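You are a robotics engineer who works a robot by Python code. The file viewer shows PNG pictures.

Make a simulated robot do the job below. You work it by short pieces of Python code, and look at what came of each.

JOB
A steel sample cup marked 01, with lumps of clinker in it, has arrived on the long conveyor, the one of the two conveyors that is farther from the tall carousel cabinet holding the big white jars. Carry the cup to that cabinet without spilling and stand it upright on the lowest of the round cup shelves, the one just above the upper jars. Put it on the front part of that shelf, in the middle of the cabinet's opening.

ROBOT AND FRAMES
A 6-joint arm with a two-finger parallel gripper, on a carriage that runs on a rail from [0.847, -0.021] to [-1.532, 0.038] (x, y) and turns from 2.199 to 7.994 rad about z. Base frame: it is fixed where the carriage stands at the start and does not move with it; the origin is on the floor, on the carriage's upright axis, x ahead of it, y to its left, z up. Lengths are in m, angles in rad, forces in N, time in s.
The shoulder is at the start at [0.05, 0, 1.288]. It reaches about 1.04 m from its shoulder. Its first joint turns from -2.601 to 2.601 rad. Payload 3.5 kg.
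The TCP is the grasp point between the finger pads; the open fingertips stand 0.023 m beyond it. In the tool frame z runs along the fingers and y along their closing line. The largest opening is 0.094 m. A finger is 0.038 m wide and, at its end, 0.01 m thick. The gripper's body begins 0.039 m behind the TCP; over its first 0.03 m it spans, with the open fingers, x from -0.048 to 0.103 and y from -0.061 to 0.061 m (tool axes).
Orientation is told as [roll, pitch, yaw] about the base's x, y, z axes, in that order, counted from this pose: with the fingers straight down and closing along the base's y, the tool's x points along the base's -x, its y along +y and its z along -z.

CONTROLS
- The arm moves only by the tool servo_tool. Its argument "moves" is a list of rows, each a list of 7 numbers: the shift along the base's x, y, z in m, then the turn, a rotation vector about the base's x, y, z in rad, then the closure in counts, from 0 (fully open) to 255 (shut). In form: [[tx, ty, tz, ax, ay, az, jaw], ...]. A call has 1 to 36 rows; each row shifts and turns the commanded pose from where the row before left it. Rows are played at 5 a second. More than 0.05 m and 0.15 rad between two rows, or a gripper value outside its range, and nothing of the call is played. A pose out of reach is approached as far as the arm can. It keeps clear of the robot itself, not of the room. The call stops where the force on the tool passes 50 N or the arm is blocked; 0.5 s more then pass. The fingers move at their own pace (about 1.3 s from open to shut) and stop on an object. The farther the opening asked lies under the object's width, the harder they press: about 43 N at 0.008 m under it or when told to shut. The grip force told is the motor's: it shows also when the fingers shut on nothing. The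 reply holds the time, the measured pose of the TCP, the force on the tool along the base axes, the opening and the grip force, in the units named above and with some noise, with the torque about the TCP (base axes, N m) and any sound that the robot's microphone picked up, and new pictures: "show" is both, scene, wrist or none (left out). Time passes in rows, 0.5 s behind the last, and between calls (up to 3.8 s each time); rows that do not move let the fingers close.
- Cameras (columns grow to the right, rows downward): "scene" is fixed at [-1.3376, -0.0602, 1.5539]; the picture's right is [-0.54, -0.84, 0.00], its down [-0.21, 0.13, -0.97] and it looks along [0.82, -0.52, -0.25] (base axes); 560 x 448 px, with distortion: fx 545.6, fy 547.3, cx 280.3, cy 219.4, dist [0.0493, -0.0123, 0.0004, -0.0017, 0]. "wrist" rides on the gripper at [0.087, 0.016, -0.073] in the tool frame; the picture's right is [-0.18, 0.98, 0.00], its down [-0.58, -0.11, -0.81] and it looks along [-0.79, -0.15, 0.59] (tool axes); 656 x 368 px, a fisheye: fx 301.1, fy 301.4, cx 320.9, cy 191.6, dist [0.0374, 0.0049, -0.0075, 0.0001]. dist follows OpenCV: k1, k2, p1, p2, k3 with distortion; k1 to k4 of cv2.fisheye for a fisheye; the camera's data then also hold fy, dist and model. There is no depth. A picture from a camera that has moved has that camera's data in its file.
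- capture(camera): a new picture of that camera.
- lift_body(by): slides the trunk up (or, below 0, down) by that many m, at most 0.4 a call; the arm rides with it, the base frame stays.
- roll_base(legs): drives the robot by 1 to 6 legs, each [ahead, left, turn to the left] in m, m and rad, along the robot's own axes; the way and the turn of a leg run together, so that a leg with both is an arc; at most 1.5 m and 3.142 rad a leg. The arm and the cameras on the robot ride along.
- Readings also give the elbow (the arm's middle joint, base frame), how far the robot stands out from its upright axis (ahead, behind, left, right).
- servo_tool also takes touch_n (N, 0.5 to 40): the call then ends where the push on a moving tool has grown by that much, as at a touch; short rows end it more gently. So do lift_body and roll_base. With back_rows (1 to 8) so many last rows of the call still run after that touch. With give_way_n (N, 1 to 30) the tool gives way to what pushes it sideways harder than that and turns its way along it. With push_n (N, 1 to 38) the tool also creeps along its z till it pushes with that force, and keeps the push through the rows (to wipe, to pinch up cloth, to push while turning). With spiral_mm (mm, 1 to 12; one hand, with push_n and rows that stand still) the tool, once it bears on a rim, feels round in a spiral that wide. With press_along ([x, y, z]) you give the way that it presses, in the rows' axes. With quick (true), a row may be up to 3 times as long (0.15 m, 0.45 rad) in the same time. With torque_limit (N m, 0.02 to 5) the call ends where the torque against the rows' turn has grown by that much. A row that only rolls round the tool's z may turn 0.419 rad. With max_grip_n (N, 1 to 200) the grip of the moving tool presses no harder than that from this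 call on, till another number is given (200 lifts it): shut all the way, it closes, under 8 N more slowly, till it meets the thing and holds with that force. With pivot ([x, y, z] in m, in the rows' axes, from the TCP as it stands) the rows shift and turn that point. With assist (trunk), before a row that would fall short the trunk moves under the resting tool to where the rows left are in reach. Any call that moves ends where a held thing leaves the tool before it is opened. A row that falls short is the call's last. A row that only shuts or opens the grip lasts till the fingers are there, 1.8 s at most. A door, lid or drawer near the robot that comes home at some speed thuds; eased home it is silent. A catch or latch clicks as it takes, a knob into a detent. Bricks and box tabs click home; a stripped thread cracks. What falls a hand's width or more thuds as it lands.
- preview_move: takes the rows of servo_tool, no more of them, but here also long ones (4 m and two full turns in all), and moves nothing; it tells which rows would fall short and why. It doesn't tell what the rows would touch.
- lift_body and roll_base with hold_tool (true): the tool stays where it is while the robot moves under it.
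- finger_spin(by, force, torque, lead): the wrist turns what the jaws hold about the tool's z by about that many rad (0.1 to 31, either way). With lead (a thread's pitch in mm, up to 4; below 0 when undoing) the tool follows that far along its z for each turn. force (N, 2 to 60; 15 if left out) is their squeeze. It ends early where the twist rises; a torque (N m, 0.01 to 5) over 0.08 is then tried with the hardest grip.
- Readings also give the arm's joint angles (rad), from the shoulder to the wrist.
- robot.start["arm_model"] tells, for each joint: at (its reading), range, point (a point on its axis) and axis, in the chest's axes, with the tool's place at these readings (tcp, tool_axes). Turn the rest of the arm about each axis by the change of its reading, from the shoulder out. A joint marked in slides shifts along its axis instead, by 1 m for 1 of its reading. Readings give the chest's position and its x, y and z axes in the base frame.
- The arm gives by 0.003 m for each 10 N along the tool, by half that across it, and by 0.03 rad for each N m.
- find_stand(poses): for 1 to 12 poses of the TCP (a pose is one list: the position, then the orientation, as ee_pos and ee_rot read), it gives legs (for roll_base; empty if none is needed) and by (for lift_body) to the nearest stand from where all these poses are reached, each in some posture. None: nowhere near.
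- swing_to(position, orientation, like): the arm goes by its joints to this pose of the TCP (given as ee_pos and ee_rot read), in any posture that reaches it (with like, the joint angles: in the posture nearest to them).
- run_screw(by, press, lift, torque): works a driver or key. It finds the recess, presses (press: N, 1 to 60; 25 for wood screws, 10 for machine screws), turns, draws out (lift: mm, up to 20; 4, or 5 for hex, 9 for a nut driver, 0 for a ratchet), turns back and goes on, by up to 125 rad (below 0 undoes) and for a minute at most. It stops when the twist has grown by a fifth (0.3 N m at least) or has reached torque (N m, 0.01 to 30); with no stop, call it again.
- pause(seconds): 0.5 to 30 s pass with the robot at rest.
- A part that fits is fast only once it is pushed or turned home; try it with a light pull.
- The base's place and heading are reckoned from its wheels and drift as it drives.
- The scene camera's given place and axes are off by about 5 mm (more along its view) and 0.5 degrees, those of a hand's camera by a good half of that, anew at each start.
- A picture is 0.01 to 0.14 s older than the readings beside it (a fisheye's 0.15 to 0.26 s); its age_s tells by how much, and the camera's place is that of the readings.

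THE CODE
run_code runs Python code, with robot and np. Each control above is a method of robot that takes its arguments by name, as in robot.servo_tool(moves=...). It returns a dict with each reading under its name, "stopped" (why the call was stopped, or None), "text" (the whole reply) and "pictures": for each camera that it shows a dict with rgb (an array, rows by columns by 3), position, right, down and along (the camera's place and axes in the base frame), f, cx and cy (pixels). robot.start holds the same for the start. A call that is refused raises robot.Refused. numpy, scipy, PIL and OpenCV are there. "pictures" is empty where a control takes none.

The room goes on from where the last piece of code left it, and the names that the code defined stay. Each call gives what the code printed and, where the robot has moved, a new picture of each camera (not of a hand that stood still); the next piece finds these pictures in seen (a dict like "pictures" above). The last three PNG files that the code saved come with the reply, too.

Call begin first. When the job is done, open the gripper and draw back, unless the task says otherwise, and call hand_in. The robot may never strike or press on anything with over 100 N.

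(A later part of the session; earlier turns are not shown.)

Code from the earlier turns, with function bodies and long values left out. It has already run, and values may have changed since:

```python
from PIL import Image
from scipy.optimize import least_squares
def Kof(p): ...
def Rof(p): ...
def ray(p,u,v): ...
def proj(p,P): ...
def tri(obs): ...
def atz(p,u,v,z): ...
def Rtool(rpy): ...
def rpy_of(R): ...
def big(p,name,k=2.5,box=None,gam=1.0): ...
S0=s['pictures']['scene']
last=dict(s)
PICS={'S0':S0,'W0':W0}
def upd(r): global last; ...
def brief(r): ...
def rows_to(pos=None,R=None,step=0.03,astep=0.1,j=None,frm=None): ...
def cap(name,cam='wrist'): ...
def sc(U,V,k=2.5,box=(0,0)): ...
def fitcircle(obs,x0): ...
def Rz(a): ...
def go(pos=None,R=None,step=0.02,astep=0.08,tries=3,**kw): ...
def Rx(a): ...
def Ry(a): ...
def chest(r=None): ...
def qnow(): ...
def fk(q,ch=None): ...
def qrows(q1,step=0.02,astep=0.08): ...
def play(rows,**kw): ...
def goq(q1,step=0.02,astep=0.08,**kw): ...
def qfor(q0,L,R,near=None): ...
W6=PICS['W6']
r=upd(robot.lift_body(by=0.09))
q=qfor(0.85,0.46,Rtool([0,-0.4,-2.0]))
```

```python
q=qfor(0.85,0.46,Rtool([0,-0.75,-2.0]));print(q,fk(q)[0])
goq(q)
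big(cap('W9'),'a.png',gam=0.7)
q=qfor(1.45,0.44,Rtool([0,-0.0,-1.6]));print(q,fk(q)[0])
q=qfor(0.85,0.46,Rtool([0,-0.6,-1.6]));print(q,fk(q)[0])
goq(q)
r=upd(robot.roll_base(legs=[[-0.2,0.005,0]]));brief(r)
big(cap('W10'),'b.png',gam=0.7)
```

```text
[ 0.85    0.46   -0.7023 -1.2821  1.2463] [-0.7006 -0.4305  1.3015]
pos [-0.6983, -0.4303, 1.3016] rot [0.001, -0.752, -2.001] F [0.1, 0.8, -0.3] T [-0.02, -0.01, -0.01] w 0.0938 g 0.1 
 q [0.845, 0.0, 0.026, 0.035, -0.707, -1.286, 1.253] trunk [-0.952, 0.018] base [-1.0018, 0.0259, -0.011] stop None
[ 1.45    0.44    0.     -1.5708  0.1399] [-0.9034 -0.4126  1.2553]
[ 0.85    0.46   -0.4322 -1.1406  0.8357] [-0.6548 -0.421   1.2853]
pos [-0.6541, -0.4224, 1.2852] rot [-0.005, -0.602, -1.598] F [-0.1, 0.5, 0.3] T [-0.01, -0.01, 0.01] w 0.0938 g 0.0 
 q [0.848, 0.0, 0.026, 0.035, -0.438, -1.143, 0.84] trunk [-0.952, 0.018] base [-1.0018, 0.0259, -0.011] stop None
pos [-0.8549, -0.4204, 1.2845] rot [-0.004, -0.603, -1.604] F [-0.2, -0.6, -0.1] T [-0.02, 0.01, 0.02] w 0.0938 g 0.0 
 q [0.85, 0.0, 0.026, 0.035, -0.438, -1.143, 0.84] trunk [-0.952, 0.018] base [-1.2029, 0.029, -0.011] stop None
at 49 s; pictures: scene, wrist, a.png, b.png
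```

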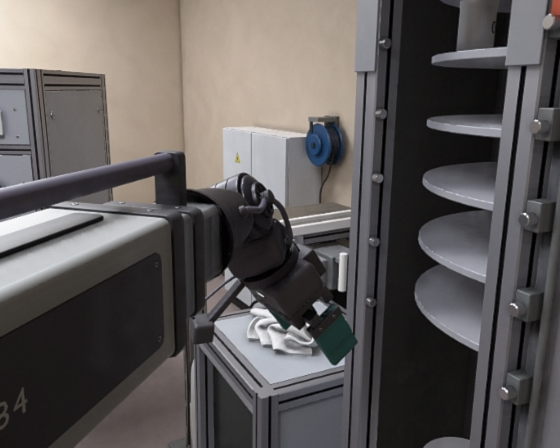

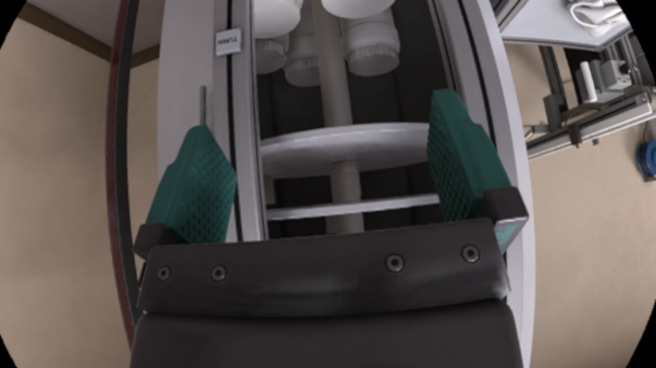

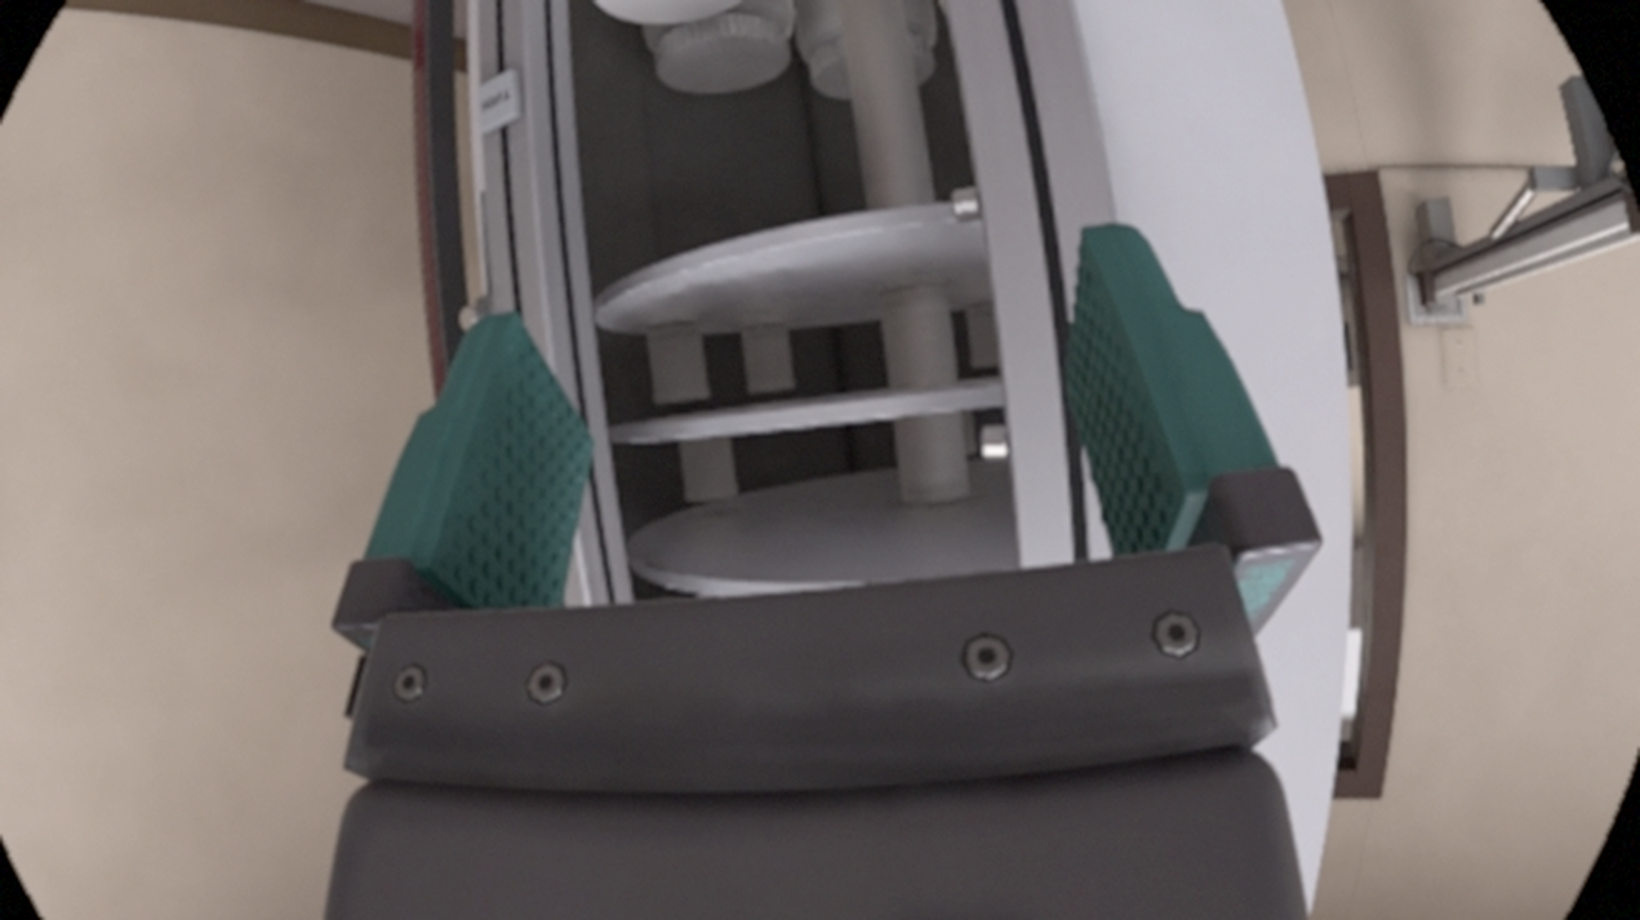

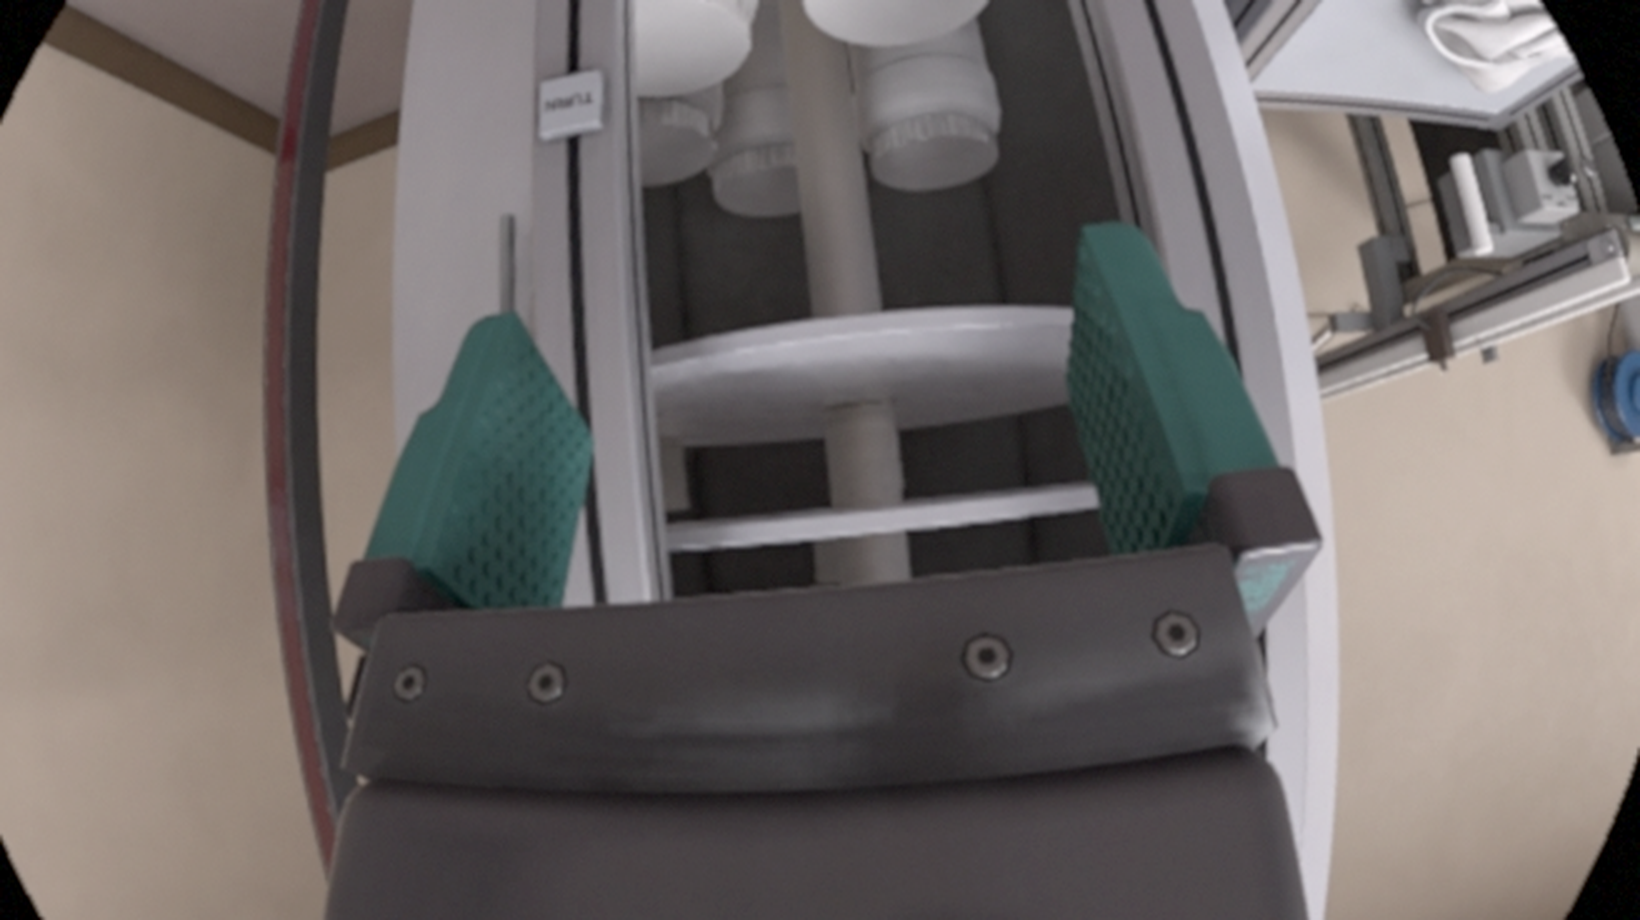

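```python
W8,W9,W10=PICS['W8'],PICS['W9'],PICS['W10']
q=qfor(0.62,0.56,Rtool([0,-0.65,-1.85]));print(q,fk(q)[0])
goq(q,step=0.012,astep=0.05)
big(cap('W11'),'a.png',gam=0.7)
r=upd(robot.lift_body(by=-0.12));brief(r)
q=qfor(0.85,0.46,Rtool([0,-0.9,-1.65]));print(q,fk(q)[0])
goq(q,step=0.012,astep=0.05)
big(cap('W12'),'b.png',gam=0.7)
def circ_res(p,pts,c,z,R):
    t=np.linspace(0,2*np.pi,2000)
    q=proj(p,np.c_[c[0]+R*np.cos(t),c[1]+R*np.sin(t),np.full_like(t,z)])
    out=[]
    for u,v in pts:
        d=np.hypot(q[:,0]-u,q[:,1]-v);i=np.argmin(d);i=min(i,len(t)-2)
        tt=q[i+1]-q[i];tt/=np.linalg.norm(tt)
        out.append(tt[0]*(v-q[i,1])-tt[1]*(u-q[i,0]))
    return out
S=lambda L:[sc(*a) for a in L]
def res(x):
    c=x[:2];R,z1,t=x[2:5]
    return np.array(circ_res(W10,S([(655,347),(760,326),(860,314),(960,306),(1070,308)]),c,z1-t,R)+circ_res(W10,S([(690,446),(780,440),(950,424),(1065,404)]),c,z1,R)
     +circ_res(W9,S([(620,283),(700,247),(800,222),(900,207)]),c,z1-t,R)+circ_res(W9,S([(594,315),(630,333),(730,331),(840,323)]),c,z1,R)+[(t-0.012)*1000])
f=least_squares(res,[-0.85,-0.85,0.2,1.2,0.012],x_scale=0.01,diff_step=1e-4);print(f.x,np.round(f.fun,1))
```

```text
[ 0.62    0.56   -0.6194 -1.3593  1.285 ] [-0.7284 -0.4025  1.2904]
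pos [-0.7293, -0.4016, 1.2906] rot [-0.001, -0.651, -1.853] F [-0.2, 0.1, -0.9] T [-0.01, 0.0, -0.06] w 0.0938 g 0.1 
 q [0.618, 0.0, 0.075, 0.084, -0.621, -1.361, 1.29] trunk [-0.952, 0.018] base [-1.2032, 0.029, -0.011] stop None
pos [-0.7295, -0.4028, 1.1709] rot [0.0, -0.652, -1.852] F [0.6, -0.1, 0.3] T [0.01, -0.01, -0.01] w 0.0938 g 0.1 
 q [0.618, 0.0, 0.075, 0.084, -0.621, -1.361, 1.288] trunk [-0.832, 0.138] base [-1.2032, 0.029, -0.011] stop None
[ 0.85    0.46   -0.7287 -0.9849  1.016 ] [-0.8635 -0.4547  1.2008]
pos [-0.8635, -0.4543, 1.1998] rot [-0.002, -0.9, -1.645] F [0.1, 0.5, 0.4] T [0.02, 0.0, -0.04] w 0.0938 g 0.0 
 q [0.848, 0.0, 0.026, 0.033, -0.728, -0.986, 1.014] trunk [-0.832, 0.138] base [-1.2032, 0.029, -0.011] stop None
[-0.9084 -0.9539  0.2735  1.2099  0.0116] [ 0.8  0.5 -0.   0.5  0.4 -0.4 -0.8  0.3  0.4 -1.6 -0.2 -0.3 -0.9  0.5
  0.2 -0.4 -0.  -0.4]
at 58 s; pictures: scene, wrist, a.png, b.png
```

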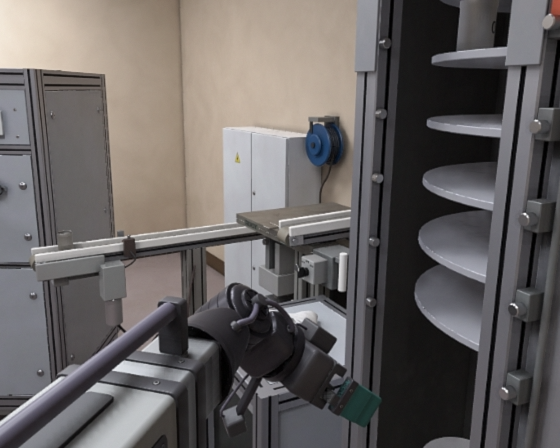

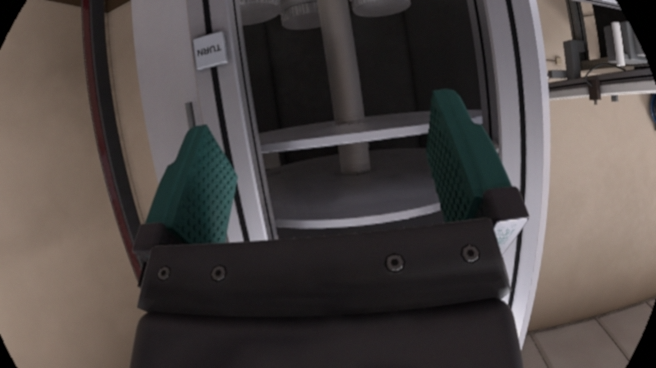

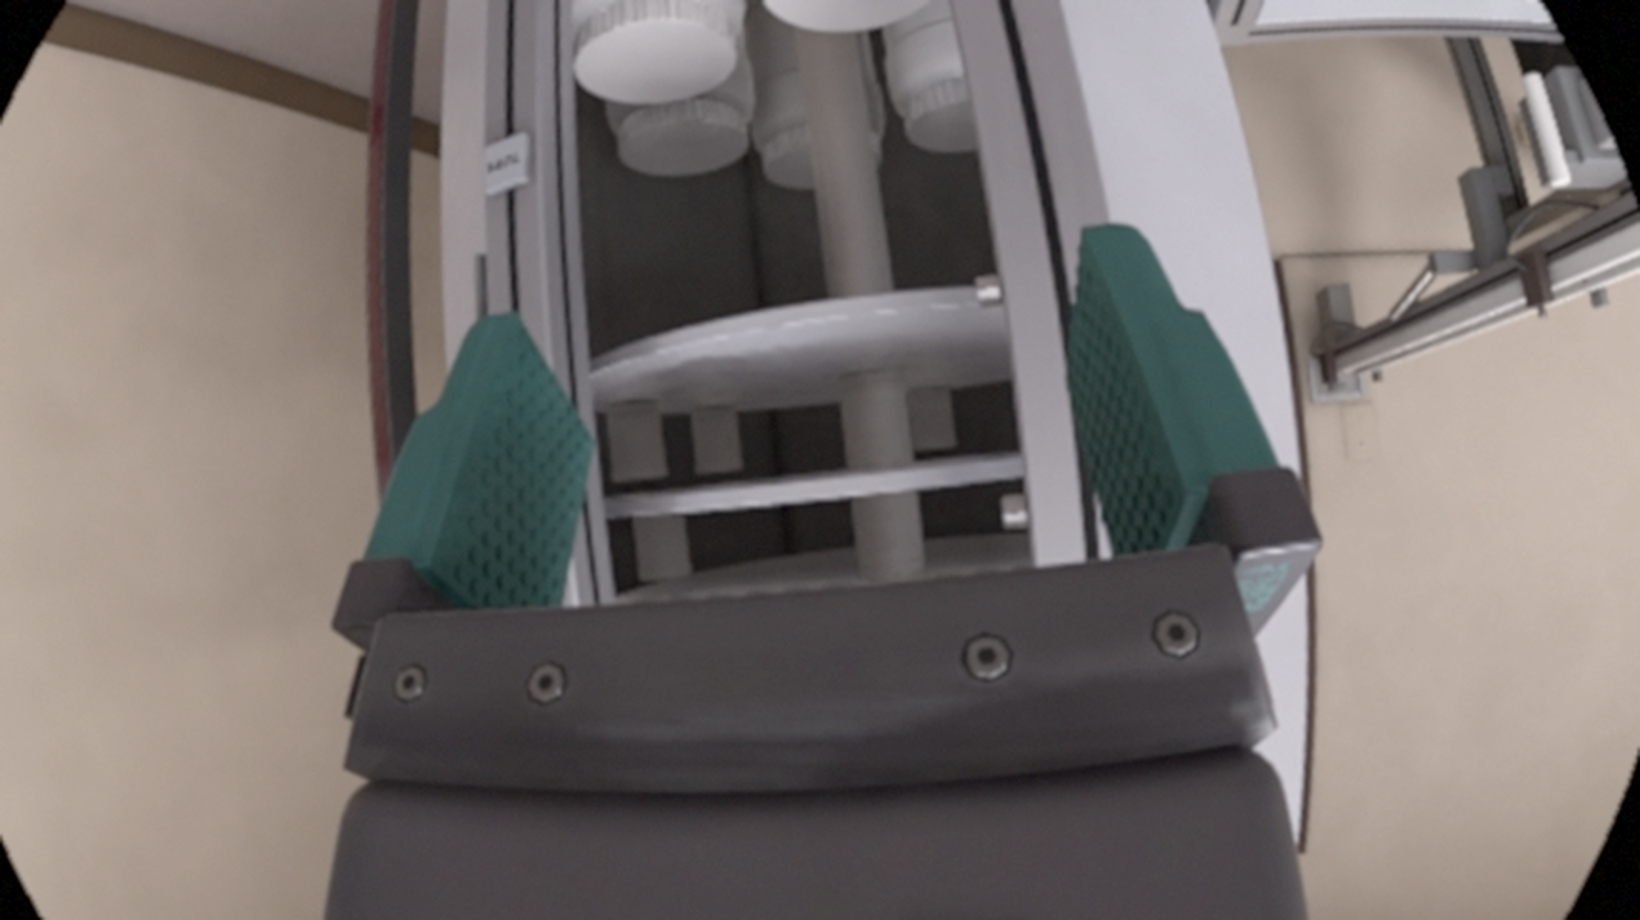

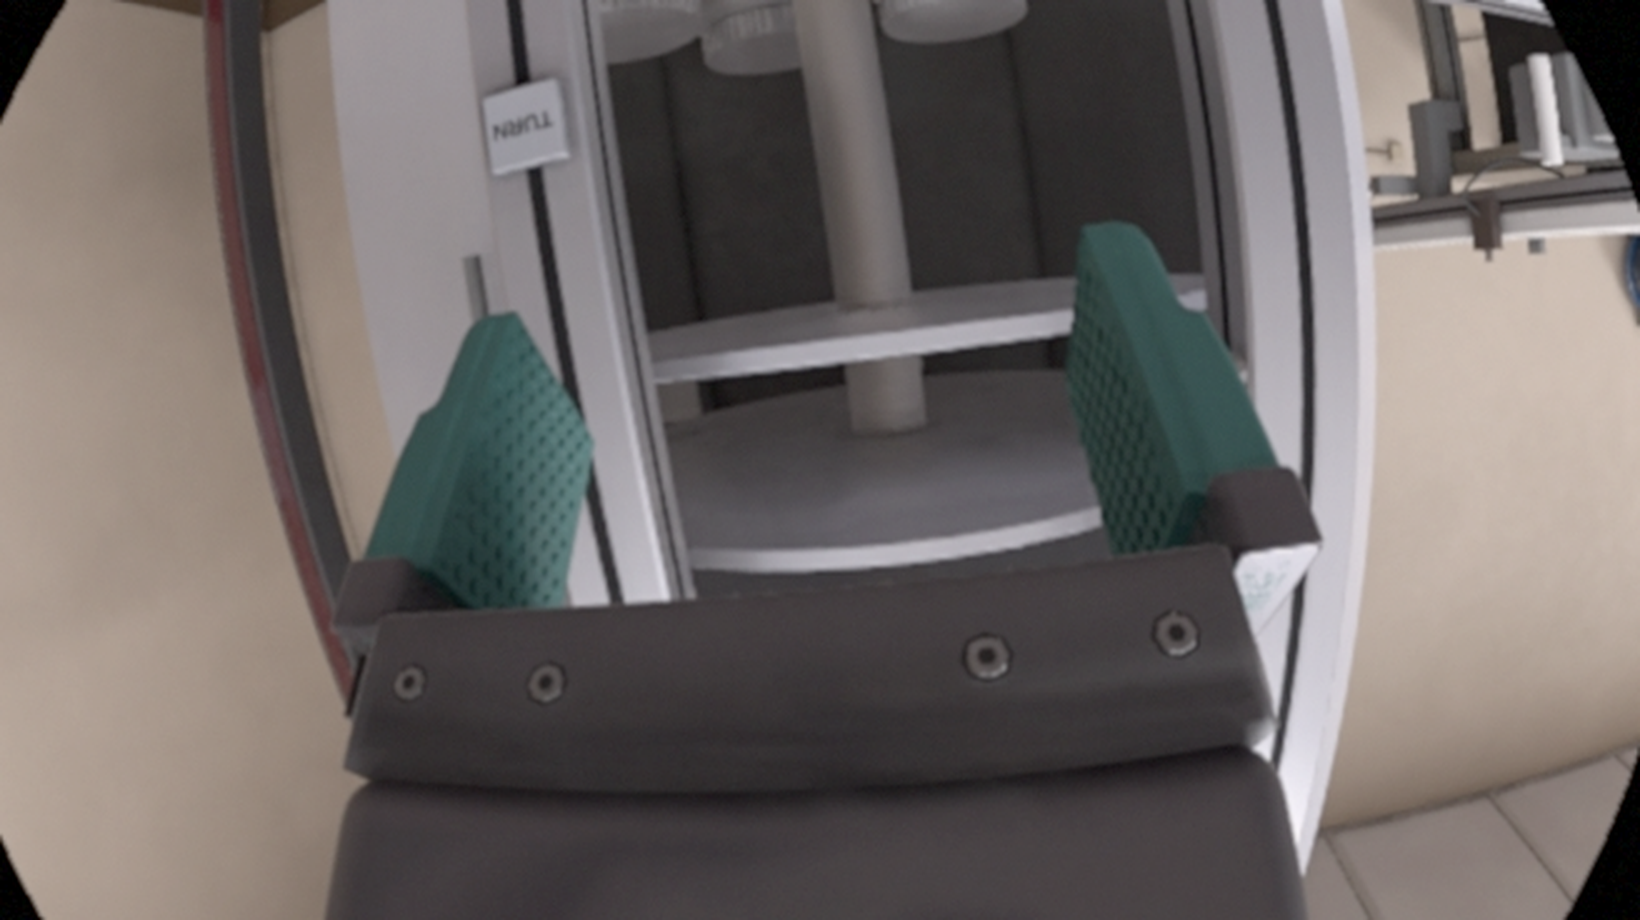

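```python
W11,W12=PICS['W11'],PICS['W12']
def azres(p,pts,c,r):
    out=[]
    for u,v in pts:
        d=ray(p,u,v);n=np.array([-d[1],d[0]]);n/=np.linalg.norm(n)
        e=np.array(c[:2])-p['position'][:2]
        out.append((abs(n@e)-r)/np.linalg.norm(e)*300)
    return out
def res(x):
    c=x[:2];R,z1,t,z2,rc=x[2:7]
    o=[]
    for p,z,L in [(W10,z1-t,[(655,347),(760,326),(860,314),(960,306),(1070,308)]),(W10,z1,[(690,446),(780,440),(950,424),(1065,404)]),
      (W11,z1-t,[(600,362),(680,328),(780,306),(880,292),(960,286)]),(W11,z1,[(680,413),(780,408),(980,385)]),
      (W12,z1,[(660,384),(760,374),(880,358),(1060,335)]),(W12,z1-t,[(660,361),(760,350),(880,333),(1060,309),(660,328),(760,313),(950,287),(1060,277)]),
      (W12,z2-t,[(700,550),(800,552),(900,543),(1000,528),(1095,508),(720,410),(800,389),(950,373),(1050,369)]),(W12,z2,[(700,568),(800,573),(900,565),(1000,550),(1095,530)]),
      (W11,z2,[(612,518),(700,513),(850,497),(1015,477)]),(W10,z2,[(670,552),(860,536),(1095,509)])]:
        o+=circ_res(p,S(L),c,z,R)
    for p,L in [(W10,[(810,310),(881,305),(825,410),(895,405)]),(W11,[(841,375),(906,372),(826,290),(893,285)]),(W12,[(836,300),(912,295),(851,425),(926,422),(796,10),(870,10)])]:
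        o+=azres(p,S(L),c,rc)
    return np.array(o)
f=least_squares(res,[-0.9,-0.95,0.27,1.21,0.012,1.31,0.03],x_scale=0.01,diff_step=1e-4,loss='soft_l1');print(f.x,np.round(f.fun,1));CAB=f.x
def vline(obs):
    A=[];b=[]
    for p,L in obs:
        for u,v in S(L):
            d=ray(p,u,v);n=np.array([-d[1],d[0]]);n/=np.linalg.norm(n);A.append(n);b.append(n@p['position'][:2])
    A=np.array(A);b=np.array(b);x=np.linalg.lstsq(A,b,rcond=None)[0];return x,np.round((A@x-b)*1000,1)
print('groove +x',vline([(W11,[(1005,10),(1052,230)]),(W12,[(1272,10),(1306,270)]),(W10,[(1155,10),(1215,240)])]))
print('groove -x',vline([(W11,[(505,10),(512,280)]),(W12,[(513,10),(560,330)]),(W10,[(574,10),(580,340)])]))
print('inner +x',vline([(W12,[(1168,10),(1203,260)]),(W10,[(1068,10),(1118,220)]),(W11,[(953,10),(1000,250),(1033,560)])]))
print('inner -x',vline([(W11,[(571,10),(580,200),(613,595)]),(W12,[(600,10),(645,300),(695,595)]),(W10,[(633,10),(650,300),(672,595)])]))
print('peg',tri([(W11,*sc(980,289)),(W9,*sc(955,203))]),tri([(W11,*sc(1005,512)),(W9,*sc(985,441))]))
for p in (W10,W11,W12):print(p['position'])
```

```text
[-0.9025 -0.9491  0.2783  1.2126  0.0113  1.3107  0.0303] [ 1.3  0.9  0.3  0.5 -0.1 -1.2 -1.6 -0.7 -0.9 -3.2 -0.2  0.1  0.1 -0.2
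 -0.7 -0.3 -0.  -0.5 -0.8 -0.1 -0.2 -0.7 -1.3 -0.5  0.2 -1.1  0.  -0.3
 -0.5  0.  -0.6  0.1  0.4 -0.   0.4 -1.1  0.2  0.1  0.9 -0.2  0.3  0.6
 -0.1 -0.4 -1.2 -0.7 -0.2  0.4  0.3 -0.   1.5 -0.6 -0.3  0.2 -1.9  1.4
  0.1  0.6  0.2 -0.1  0.9 -0.5 -0.9 -0.3]
groove +x (array([-0.7013, -0.6269]), array([ 0.4, -0.3,  0.4, -0.2, -0.4,  0.2]))
groove -x (array([-0.9798, -0.5893]), array([ 1.2, -1.2, -0. , -0.5,  0.3,  0.2]))
inner +x (array([-0.7319, -0.6676]), array([-1. , -1.7,  1.3,  1.7, -0.1, -1.2,  1. ]))
inner -x (array([-0.9653, -0.6353]), array([ 0.7, -1.4,  0.8, -0.6, -1.8,  0.2,  1.6, -0.7,  1.1]))
peg (array([-0.7342, -0.6104,  1.2267]), [array([ 0., -0.]), array([ 0., -0.])]) (array([-0.7361, -0.6165,  1.3206]), [array([-0.1, -0.9]), array([0.1, 0.9])])
[-0.8372 -0.3063  1.2949]
[-0.6819 -0.2964  1.2951]
[-0.8392 -0.3432  1.1764]
at 58 s; pictures: none, as the robot has not moved
```

```python
for nm,a,b in [('cupA',[(W11,[(637,440)]),(W9,[(678,365)]),(W10,[(660,480)])],None),('cupB',[(W11,[(716,440)]),(W9,[(768,358)])],None)]:
    x,e=vline(a[:2]);print(nm,x,e,np.hypot(*(x-CAB[:2])))
r=upd(robot.lift_body(by=0.12));brief(r)
# tool y along the scene camera's line of sight
Wc=fk([0.7,0.5,0,0,0])[0]-0.172*fk([0.7,0.5,0,0,0])[1][:,2]
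v=Wc+np.array([0,0,-0.1])-S0['position'];v/=np.linalg.norm(v)
zt=np.array([0,0,-1.]);zt-=v*(zt@v);zt/=np.linalg.norm(zt)
Rs=np.c_[np.cross(v,zt),v,zt]
q=qfor(0.7,0.5,Rs);print(q,fk(q)[0],Rs)
```

```text
cupA [-1.0964 -0.8501] [0. 0.] 0.21779437831201928
cupB [-1.1105 -1.0138] [ 0. -0.] 0.21783710921720817
pos [-0.8636, -0.4533, 1.3217] rot [-0.003, -0.896, -1.648] F [0.1, 0.7, 0.2] T [0.02, 0.05, 0.02] w 0.0938 g 0.0 
 q [0.848, 0.0, 0.026, 0.033, -0.726, -0.988, 1.014] trunk [-0.952, 0.018] base [-1.2032, 0.029, -0.011] stop None
[ 0.7     0.5    -0.1134 -1.905   1.2368] [-0.8277 -0.2747  1.2674] [[ 0.3877  0.8652 -0.3179]
 [ 0.9218 -0.364   0.1337]
 [ 0.     -0.3449 -0.9386]]
at 59 s; pictures: scene, wrist
```

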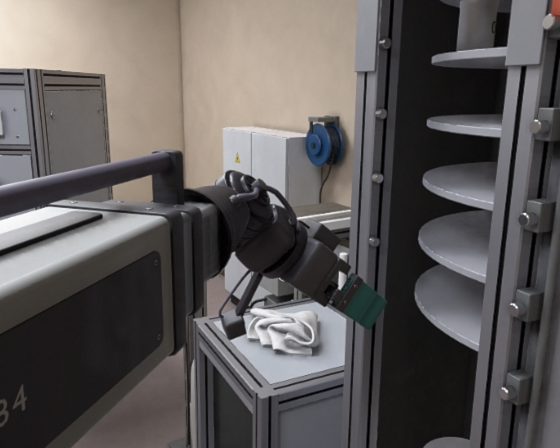

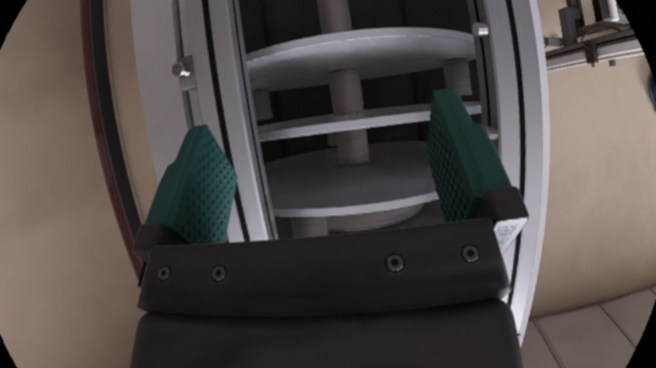

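```python
PICS['W13']=seen['wrist']
q=qnow();Wc=fk(q)[0]-0.172*fk(q)[1][:,2]
zt=0.65*S0['right']+0.75*S0['down']
v=Wc+0.13*zt-S0['position'];v/=np.linalg.norm(v)
zt-=v*(zt@v);zt/=np.linalg.norm(zt)
Rs=np.c_[np.cross(v,zt),v,zt]
q=qfor(0.85,0.46,Rs);print(q,fk(q)[0],Rs)
goq(q,astep=0.06)
SG=cap('SG','scene');rG=dict(last)
from PIL import ImageDraw
def overlay(p,name,lines,k=3,box=None,gam=0.7,off=(0,0)):
    im=(255*(p['rgb']/255.)**gam).astype(np.uint8);im=Image.fromarray(im)
    box=box or (0,0,im.width,im.height);im=im.crop(box);im=im.resize((int(im.width*k),int(im.height*k)),Image.LANCZOS)
    d=ImageDraw.Draw(im)
    for P,col in lines:
        q=(proj(p,np.array(P))+off+0.5-np.array(box[:2]))*k
        if len(q)==1: d.ellipse([q[0,0]-3,q[0,1]-3,q[0,0]+3,q[0,1]+3],fill=col)
        else: d.line([tuple(a) for a in q],fill=col,width=1)
    im.save(name)
P=np.array(last['ee_pos']);Rt=Rtool(last['ee_rot'])
T=lambda x,y,z:P+Rt@np.array([x,y,z])
lines=[]
for z in np.arange(-0.18,0.041,0.02): lines.append(([T(-0.08,0,z),T(0.12,0,z)],'yellow' if abs(z)<1e-6 else 'cyan'))
for x in np.arange(-0.08,0.121,0.02): lines.append(([T(x,0,-0.18),T(x,0,0.04)],'yellow' if abs(x)<1e-6 else 'cyan'))
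c=proj(SG,T(0,0,-0.06))[0];box=(int(c[0]-130),int(c[1]-120),int(c[0]+110),int(c[1]+120))
overlay(SG,'a.png',lines,k=5,box=box,gam=0.55,off=(-5.5,3))
big(SG,'b.png',5,box,0.55)
```

```text
[ 0.85    0.46   -0.8155 -1.703   1.1416] [-0.9612 -0.3836  1.3119] [[ 0.2358  0.7365 -0.634 ]
 [ 0.7447 -0.5561 -0.3691]
 [-0.6244 -0.3851 -0.6796]]
pos [-0.9617, -0.3832, 1.3089] rot [-0.509, -0.676, -1.874] F [0.3, 0.0, 0.4] T [-0.01, -0.02, 0.01] w 0.0938 g 0.1 
 q [0.85, 0.0, 0.026, 0.033, -0.813, -1.696, 1.141] trunk [-0.952, 0.018] base [-1.2032, 0.029, -0.011] stop None
at 63 s; pictures: scene, wrist, a.png, b.png
```

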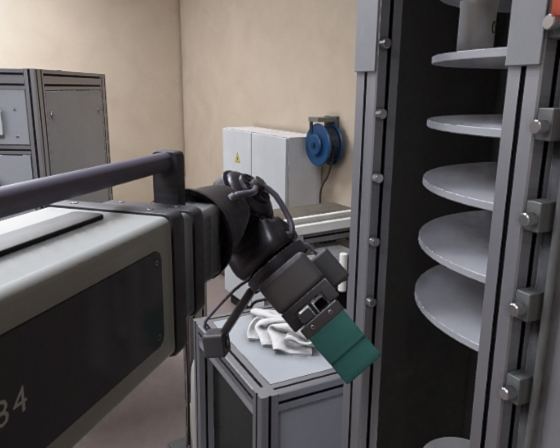

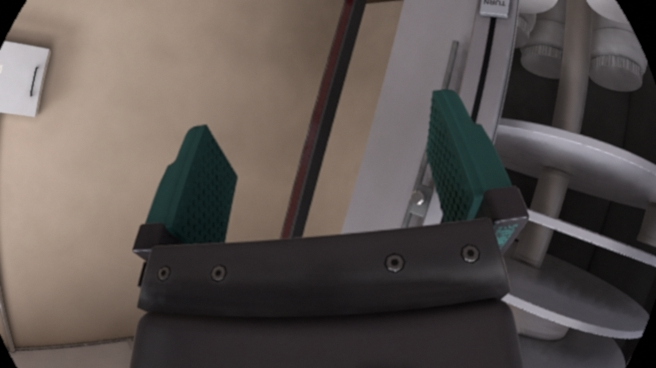

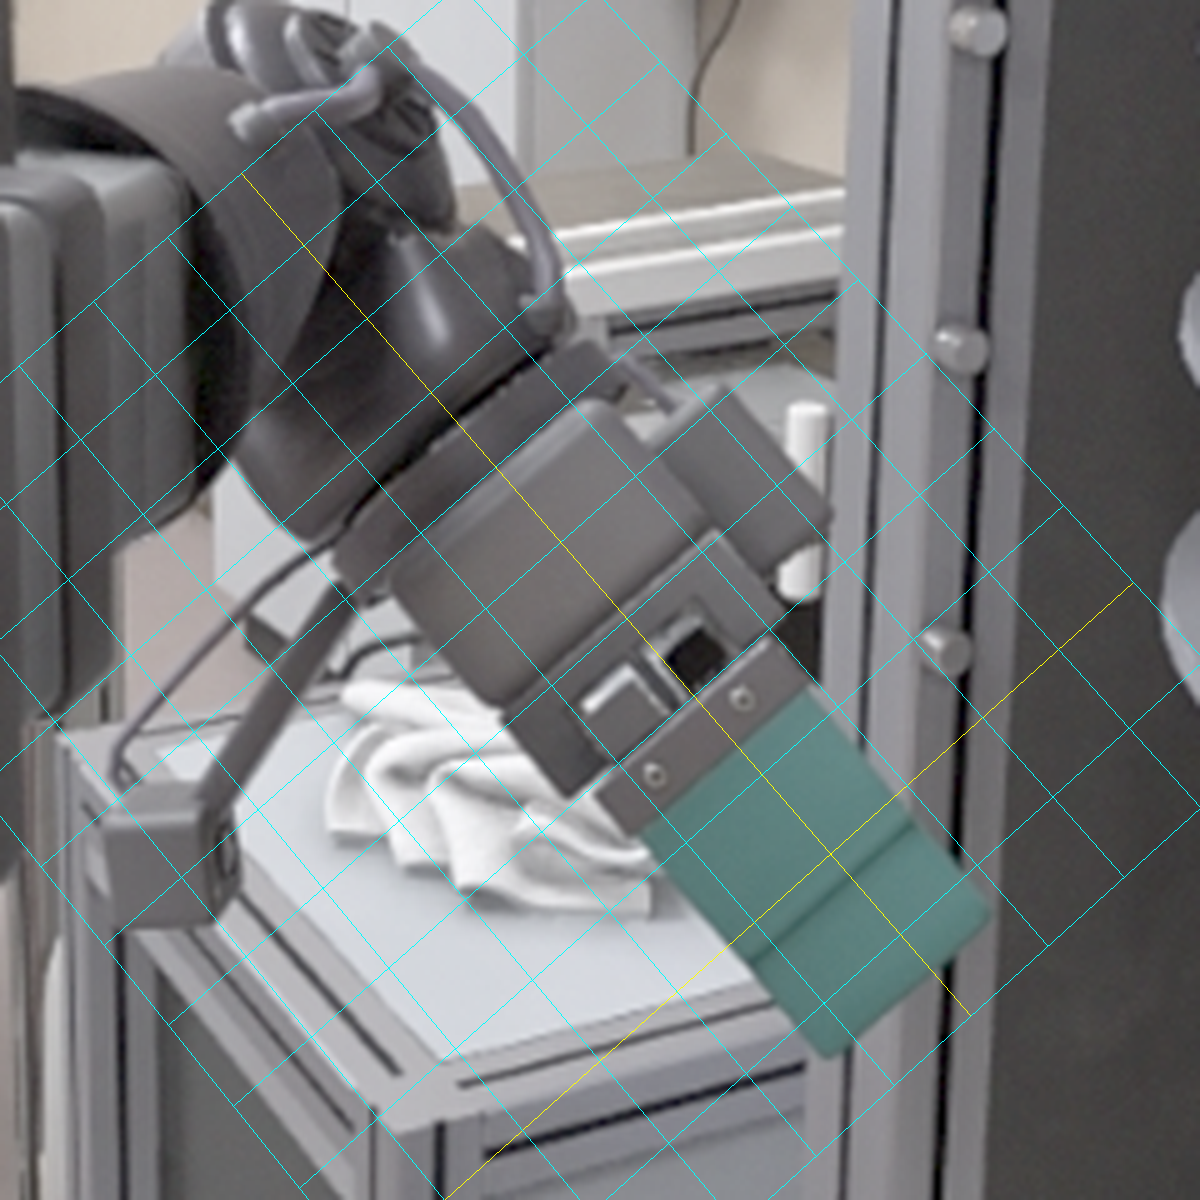

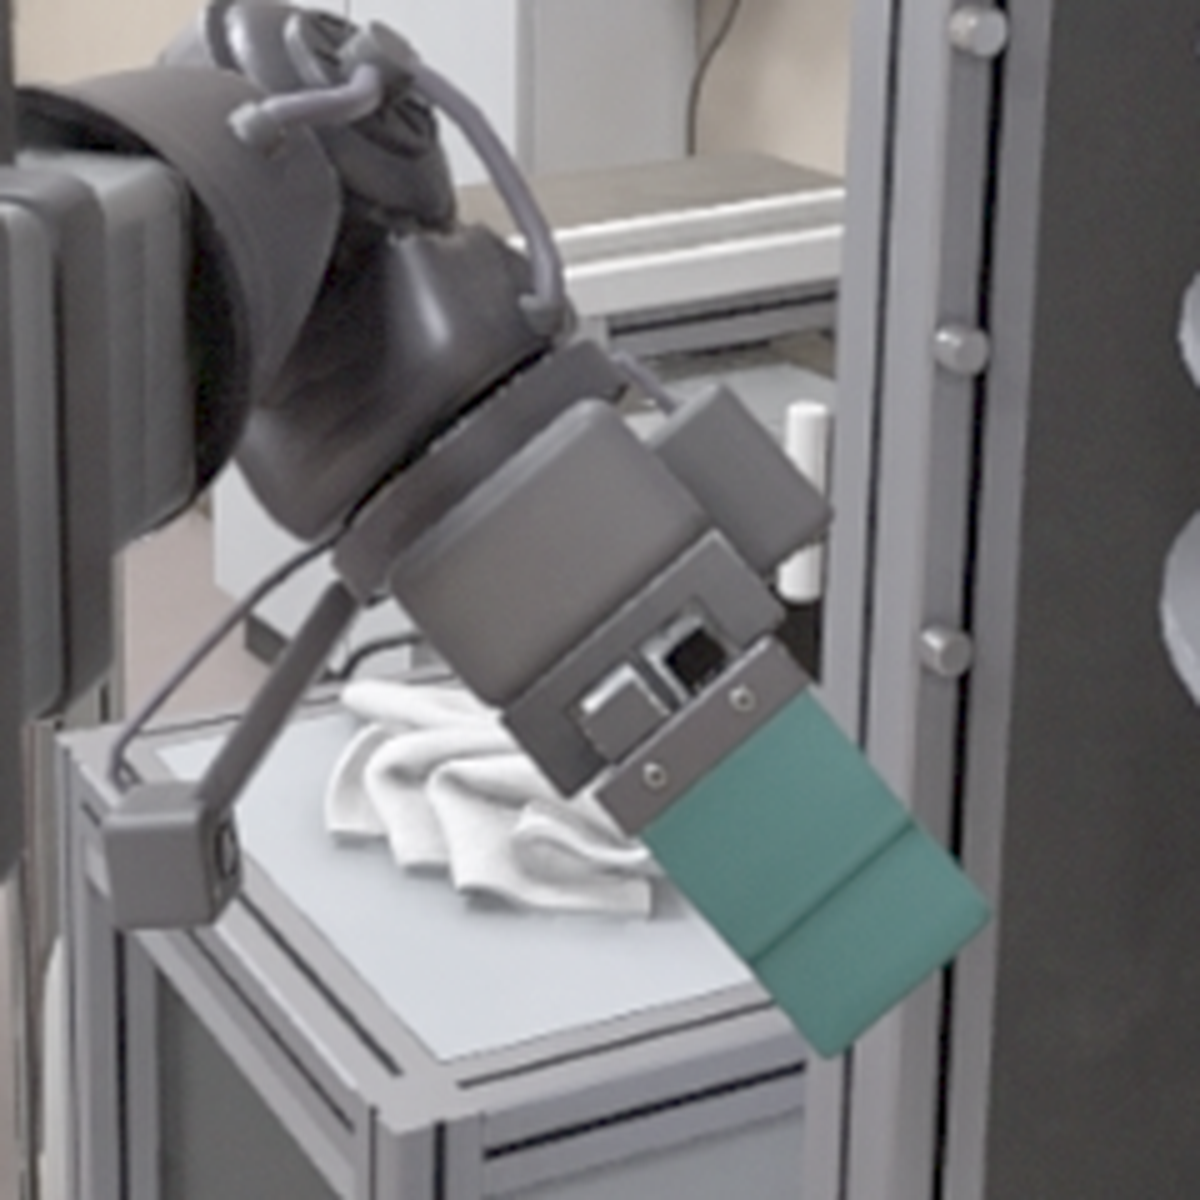

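```python
goq([0.85,0.47,0,-np.pi/2,0.0],astep=0.07)
goq([0.0,0.47,0,-np.pi/2,-1.1],astep=0.07)
big(cap('W14'),'a.png',2,gam=0.7)
goq([0.0,0.47,0,-np.pi/2,-0.2],astep=0.07)
big(cap('W15'),'b.png',2,gam=0.7)
```

```text
!! ["out of reach, approached as far as the arm can: row 20 (row 20: the arm can't take that pose from this posture; short by 0.007 m and 0.07 rad)"]
pos [-0.8629, -0.3356, 1.2566] rot [-0.118, 0.001, -1.016] F [0.5, 0.3, 0.3] T [0.01, -0.02, -0.01] w 0.0938 g 0.1 
 q [0.846, 0.0, 0.031, 0.038, -0.115, -1.592, 0.157] trunk [-0.952, 0.018] base [-1.2032, 0.029, -0.011] stop None
pos [-0.6809, 0.0221, 1.255] rot [-0.004, 0.004, 1.078] F [0.6, 0.6, 0.0] T [0.02, -0.02, -0.01] w 0.0938 g 0.0 
 q [0.0, 0.0, 0.033, 0.038, -0.003, -1.569, -1.093] trunk [-0.952, 0.018] base [-1.2032, 0.029, -0.011] stop None
pos [-0.6819, 0.0219, 1.255] rot [0.001, -0.003, 0.193] F [0.3, 1.5, -0.1] T [0.0, -0.02, -0.01] w 0.0938 g 0.2 
 q [0.002, 0.0, 0.031, 0.038, 0.002, -1.567, -0.209] trunk [-0.952, 0.018] base [-1.2032, 0.029, -0.011] stop None
at 78 s; pictures: scene, wrist, a.png, b.png
```

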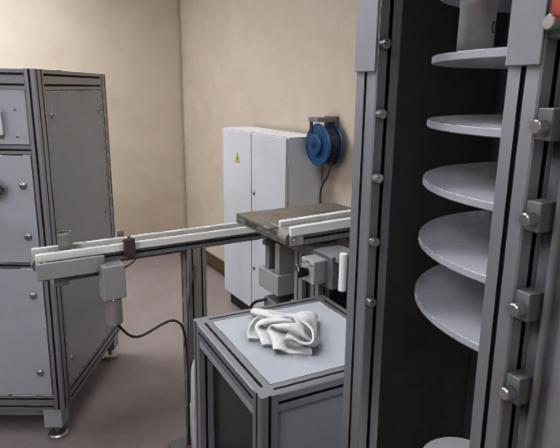

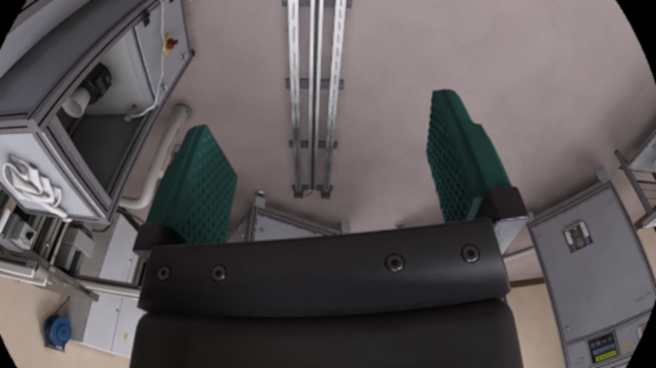

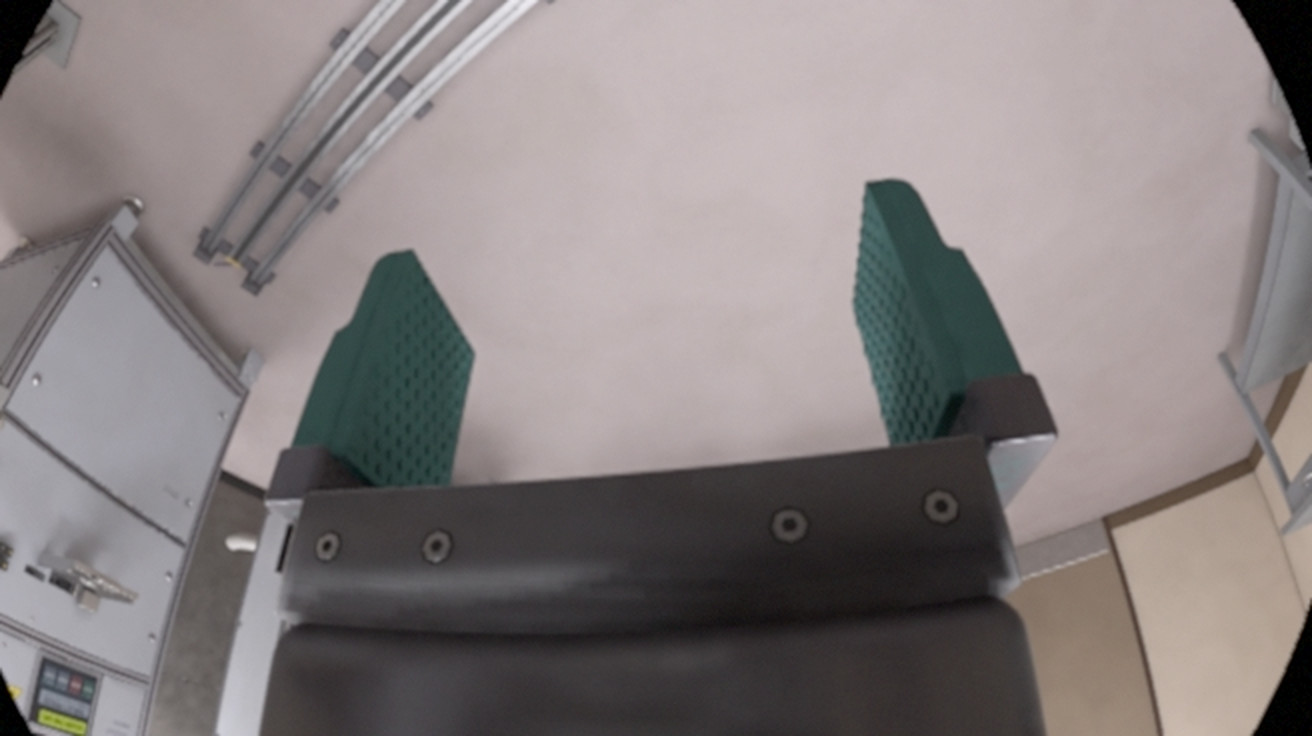

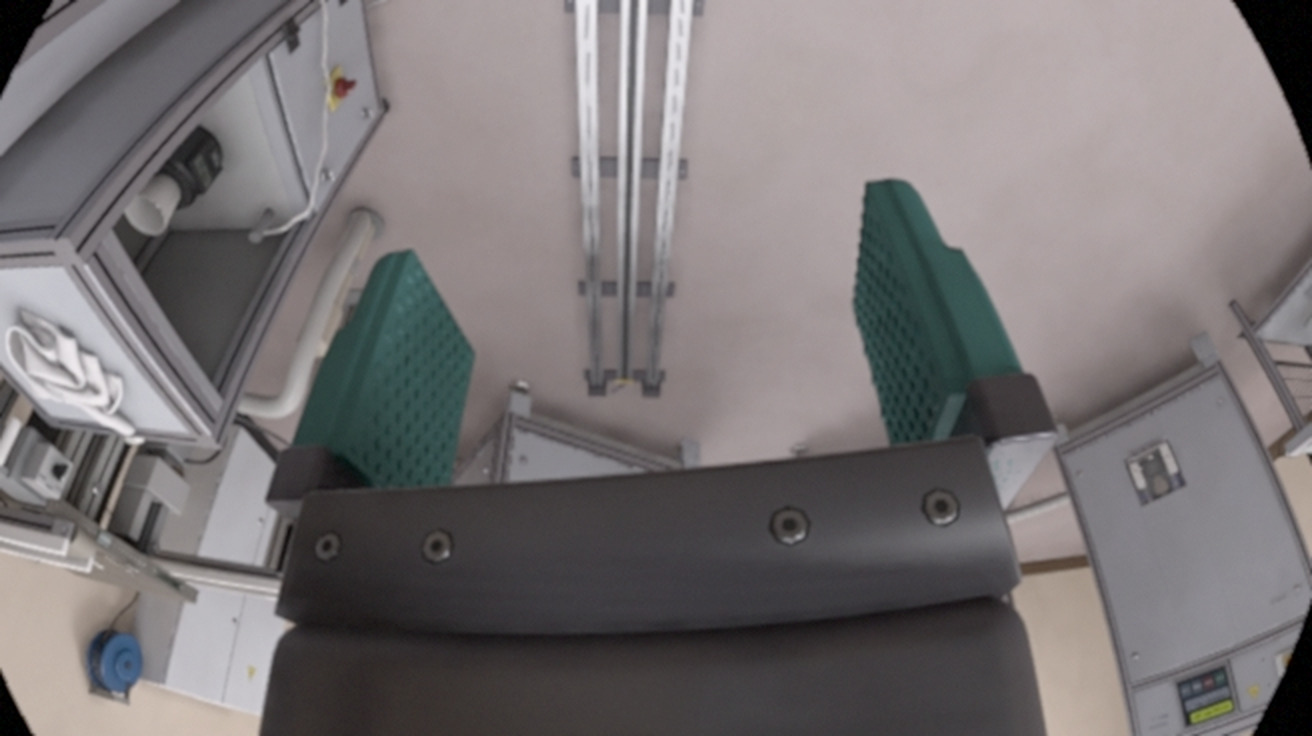

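```python
def Rlev(psi,th=0.05):
    z=np.array([np.cos(psi)*np.cos(th),np.sin(psi)*np.cos(th),-np.sin(th)])
    x=np.array([np.cos(psi)*np.sin(th),np.sin(psi)*np.sin(th),np.cos(th)])
    return np.c_[x,np.cross(z,x),z]
q=qfor(0.0,0.48,Rlev(0.7),near=np.array([0,0.48,1.5,-0.7,1.6]));print(q)
goq(q,step=0.015,astep=0.05)
if np.abs(qnow()-q).max()>0.03: goq(q,step=0.015,astep=0.05)
r=upd(robot.roll_base(legs=[[0.78,-0.012,0]]));brief(r)
r=upd(robot.lift_body(by=-0.13));brief(r)
big(cap('S1','scene'),'a.png',2,gam=0.7)
```

```text
[ 0.      0.48    1.4945 -0.7144  1.6285]
pos [-0.5394, 0.135, 1.4179] rot [-0.064, 1.52, -2.511] F [-0.2, -0.7, -1.0] T [-0.02, -0.03, -0.02] w 0.0938 g 0.0 
 q [-0.003, 0.0, 0.037, 0.044, 1.494, -0.709, 1.632] trunk [-0.952, 0.018] base [-1.2032, 0.029, -0.011] stop None
pos [0.2402, 0.12, 1.4191] rot [-0.015, 1.523, -2.454] F [-0.8, 0.5, 0.2] T [-0.01, 0.01, 0.01] w 0.0938 g 0.0 
 q [-0.002, 0.0, 0.037, 0.044, 1.496, -0.71, 1.628] trunk [-0.952, 0.018] base [-0.4199, 0.0093, -0.001] stop None
pos [0.2394, 0.1196, 1.2893] rot [-0.022, 1.519, -2.459] F [-0.3, 0.5, -0.1] T [-0.02, 0.02, -0.01] w 0.0938 g 0.1 
 q [-0.002, 0.0, 0.037, 0.044, 1.491, -0.71, 1.632] trunk [-0.822, 0.148] base [-0.4198, 0.0093, -0.001] stop None
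at 99 s; pictures: scene, wrist, a.png
```

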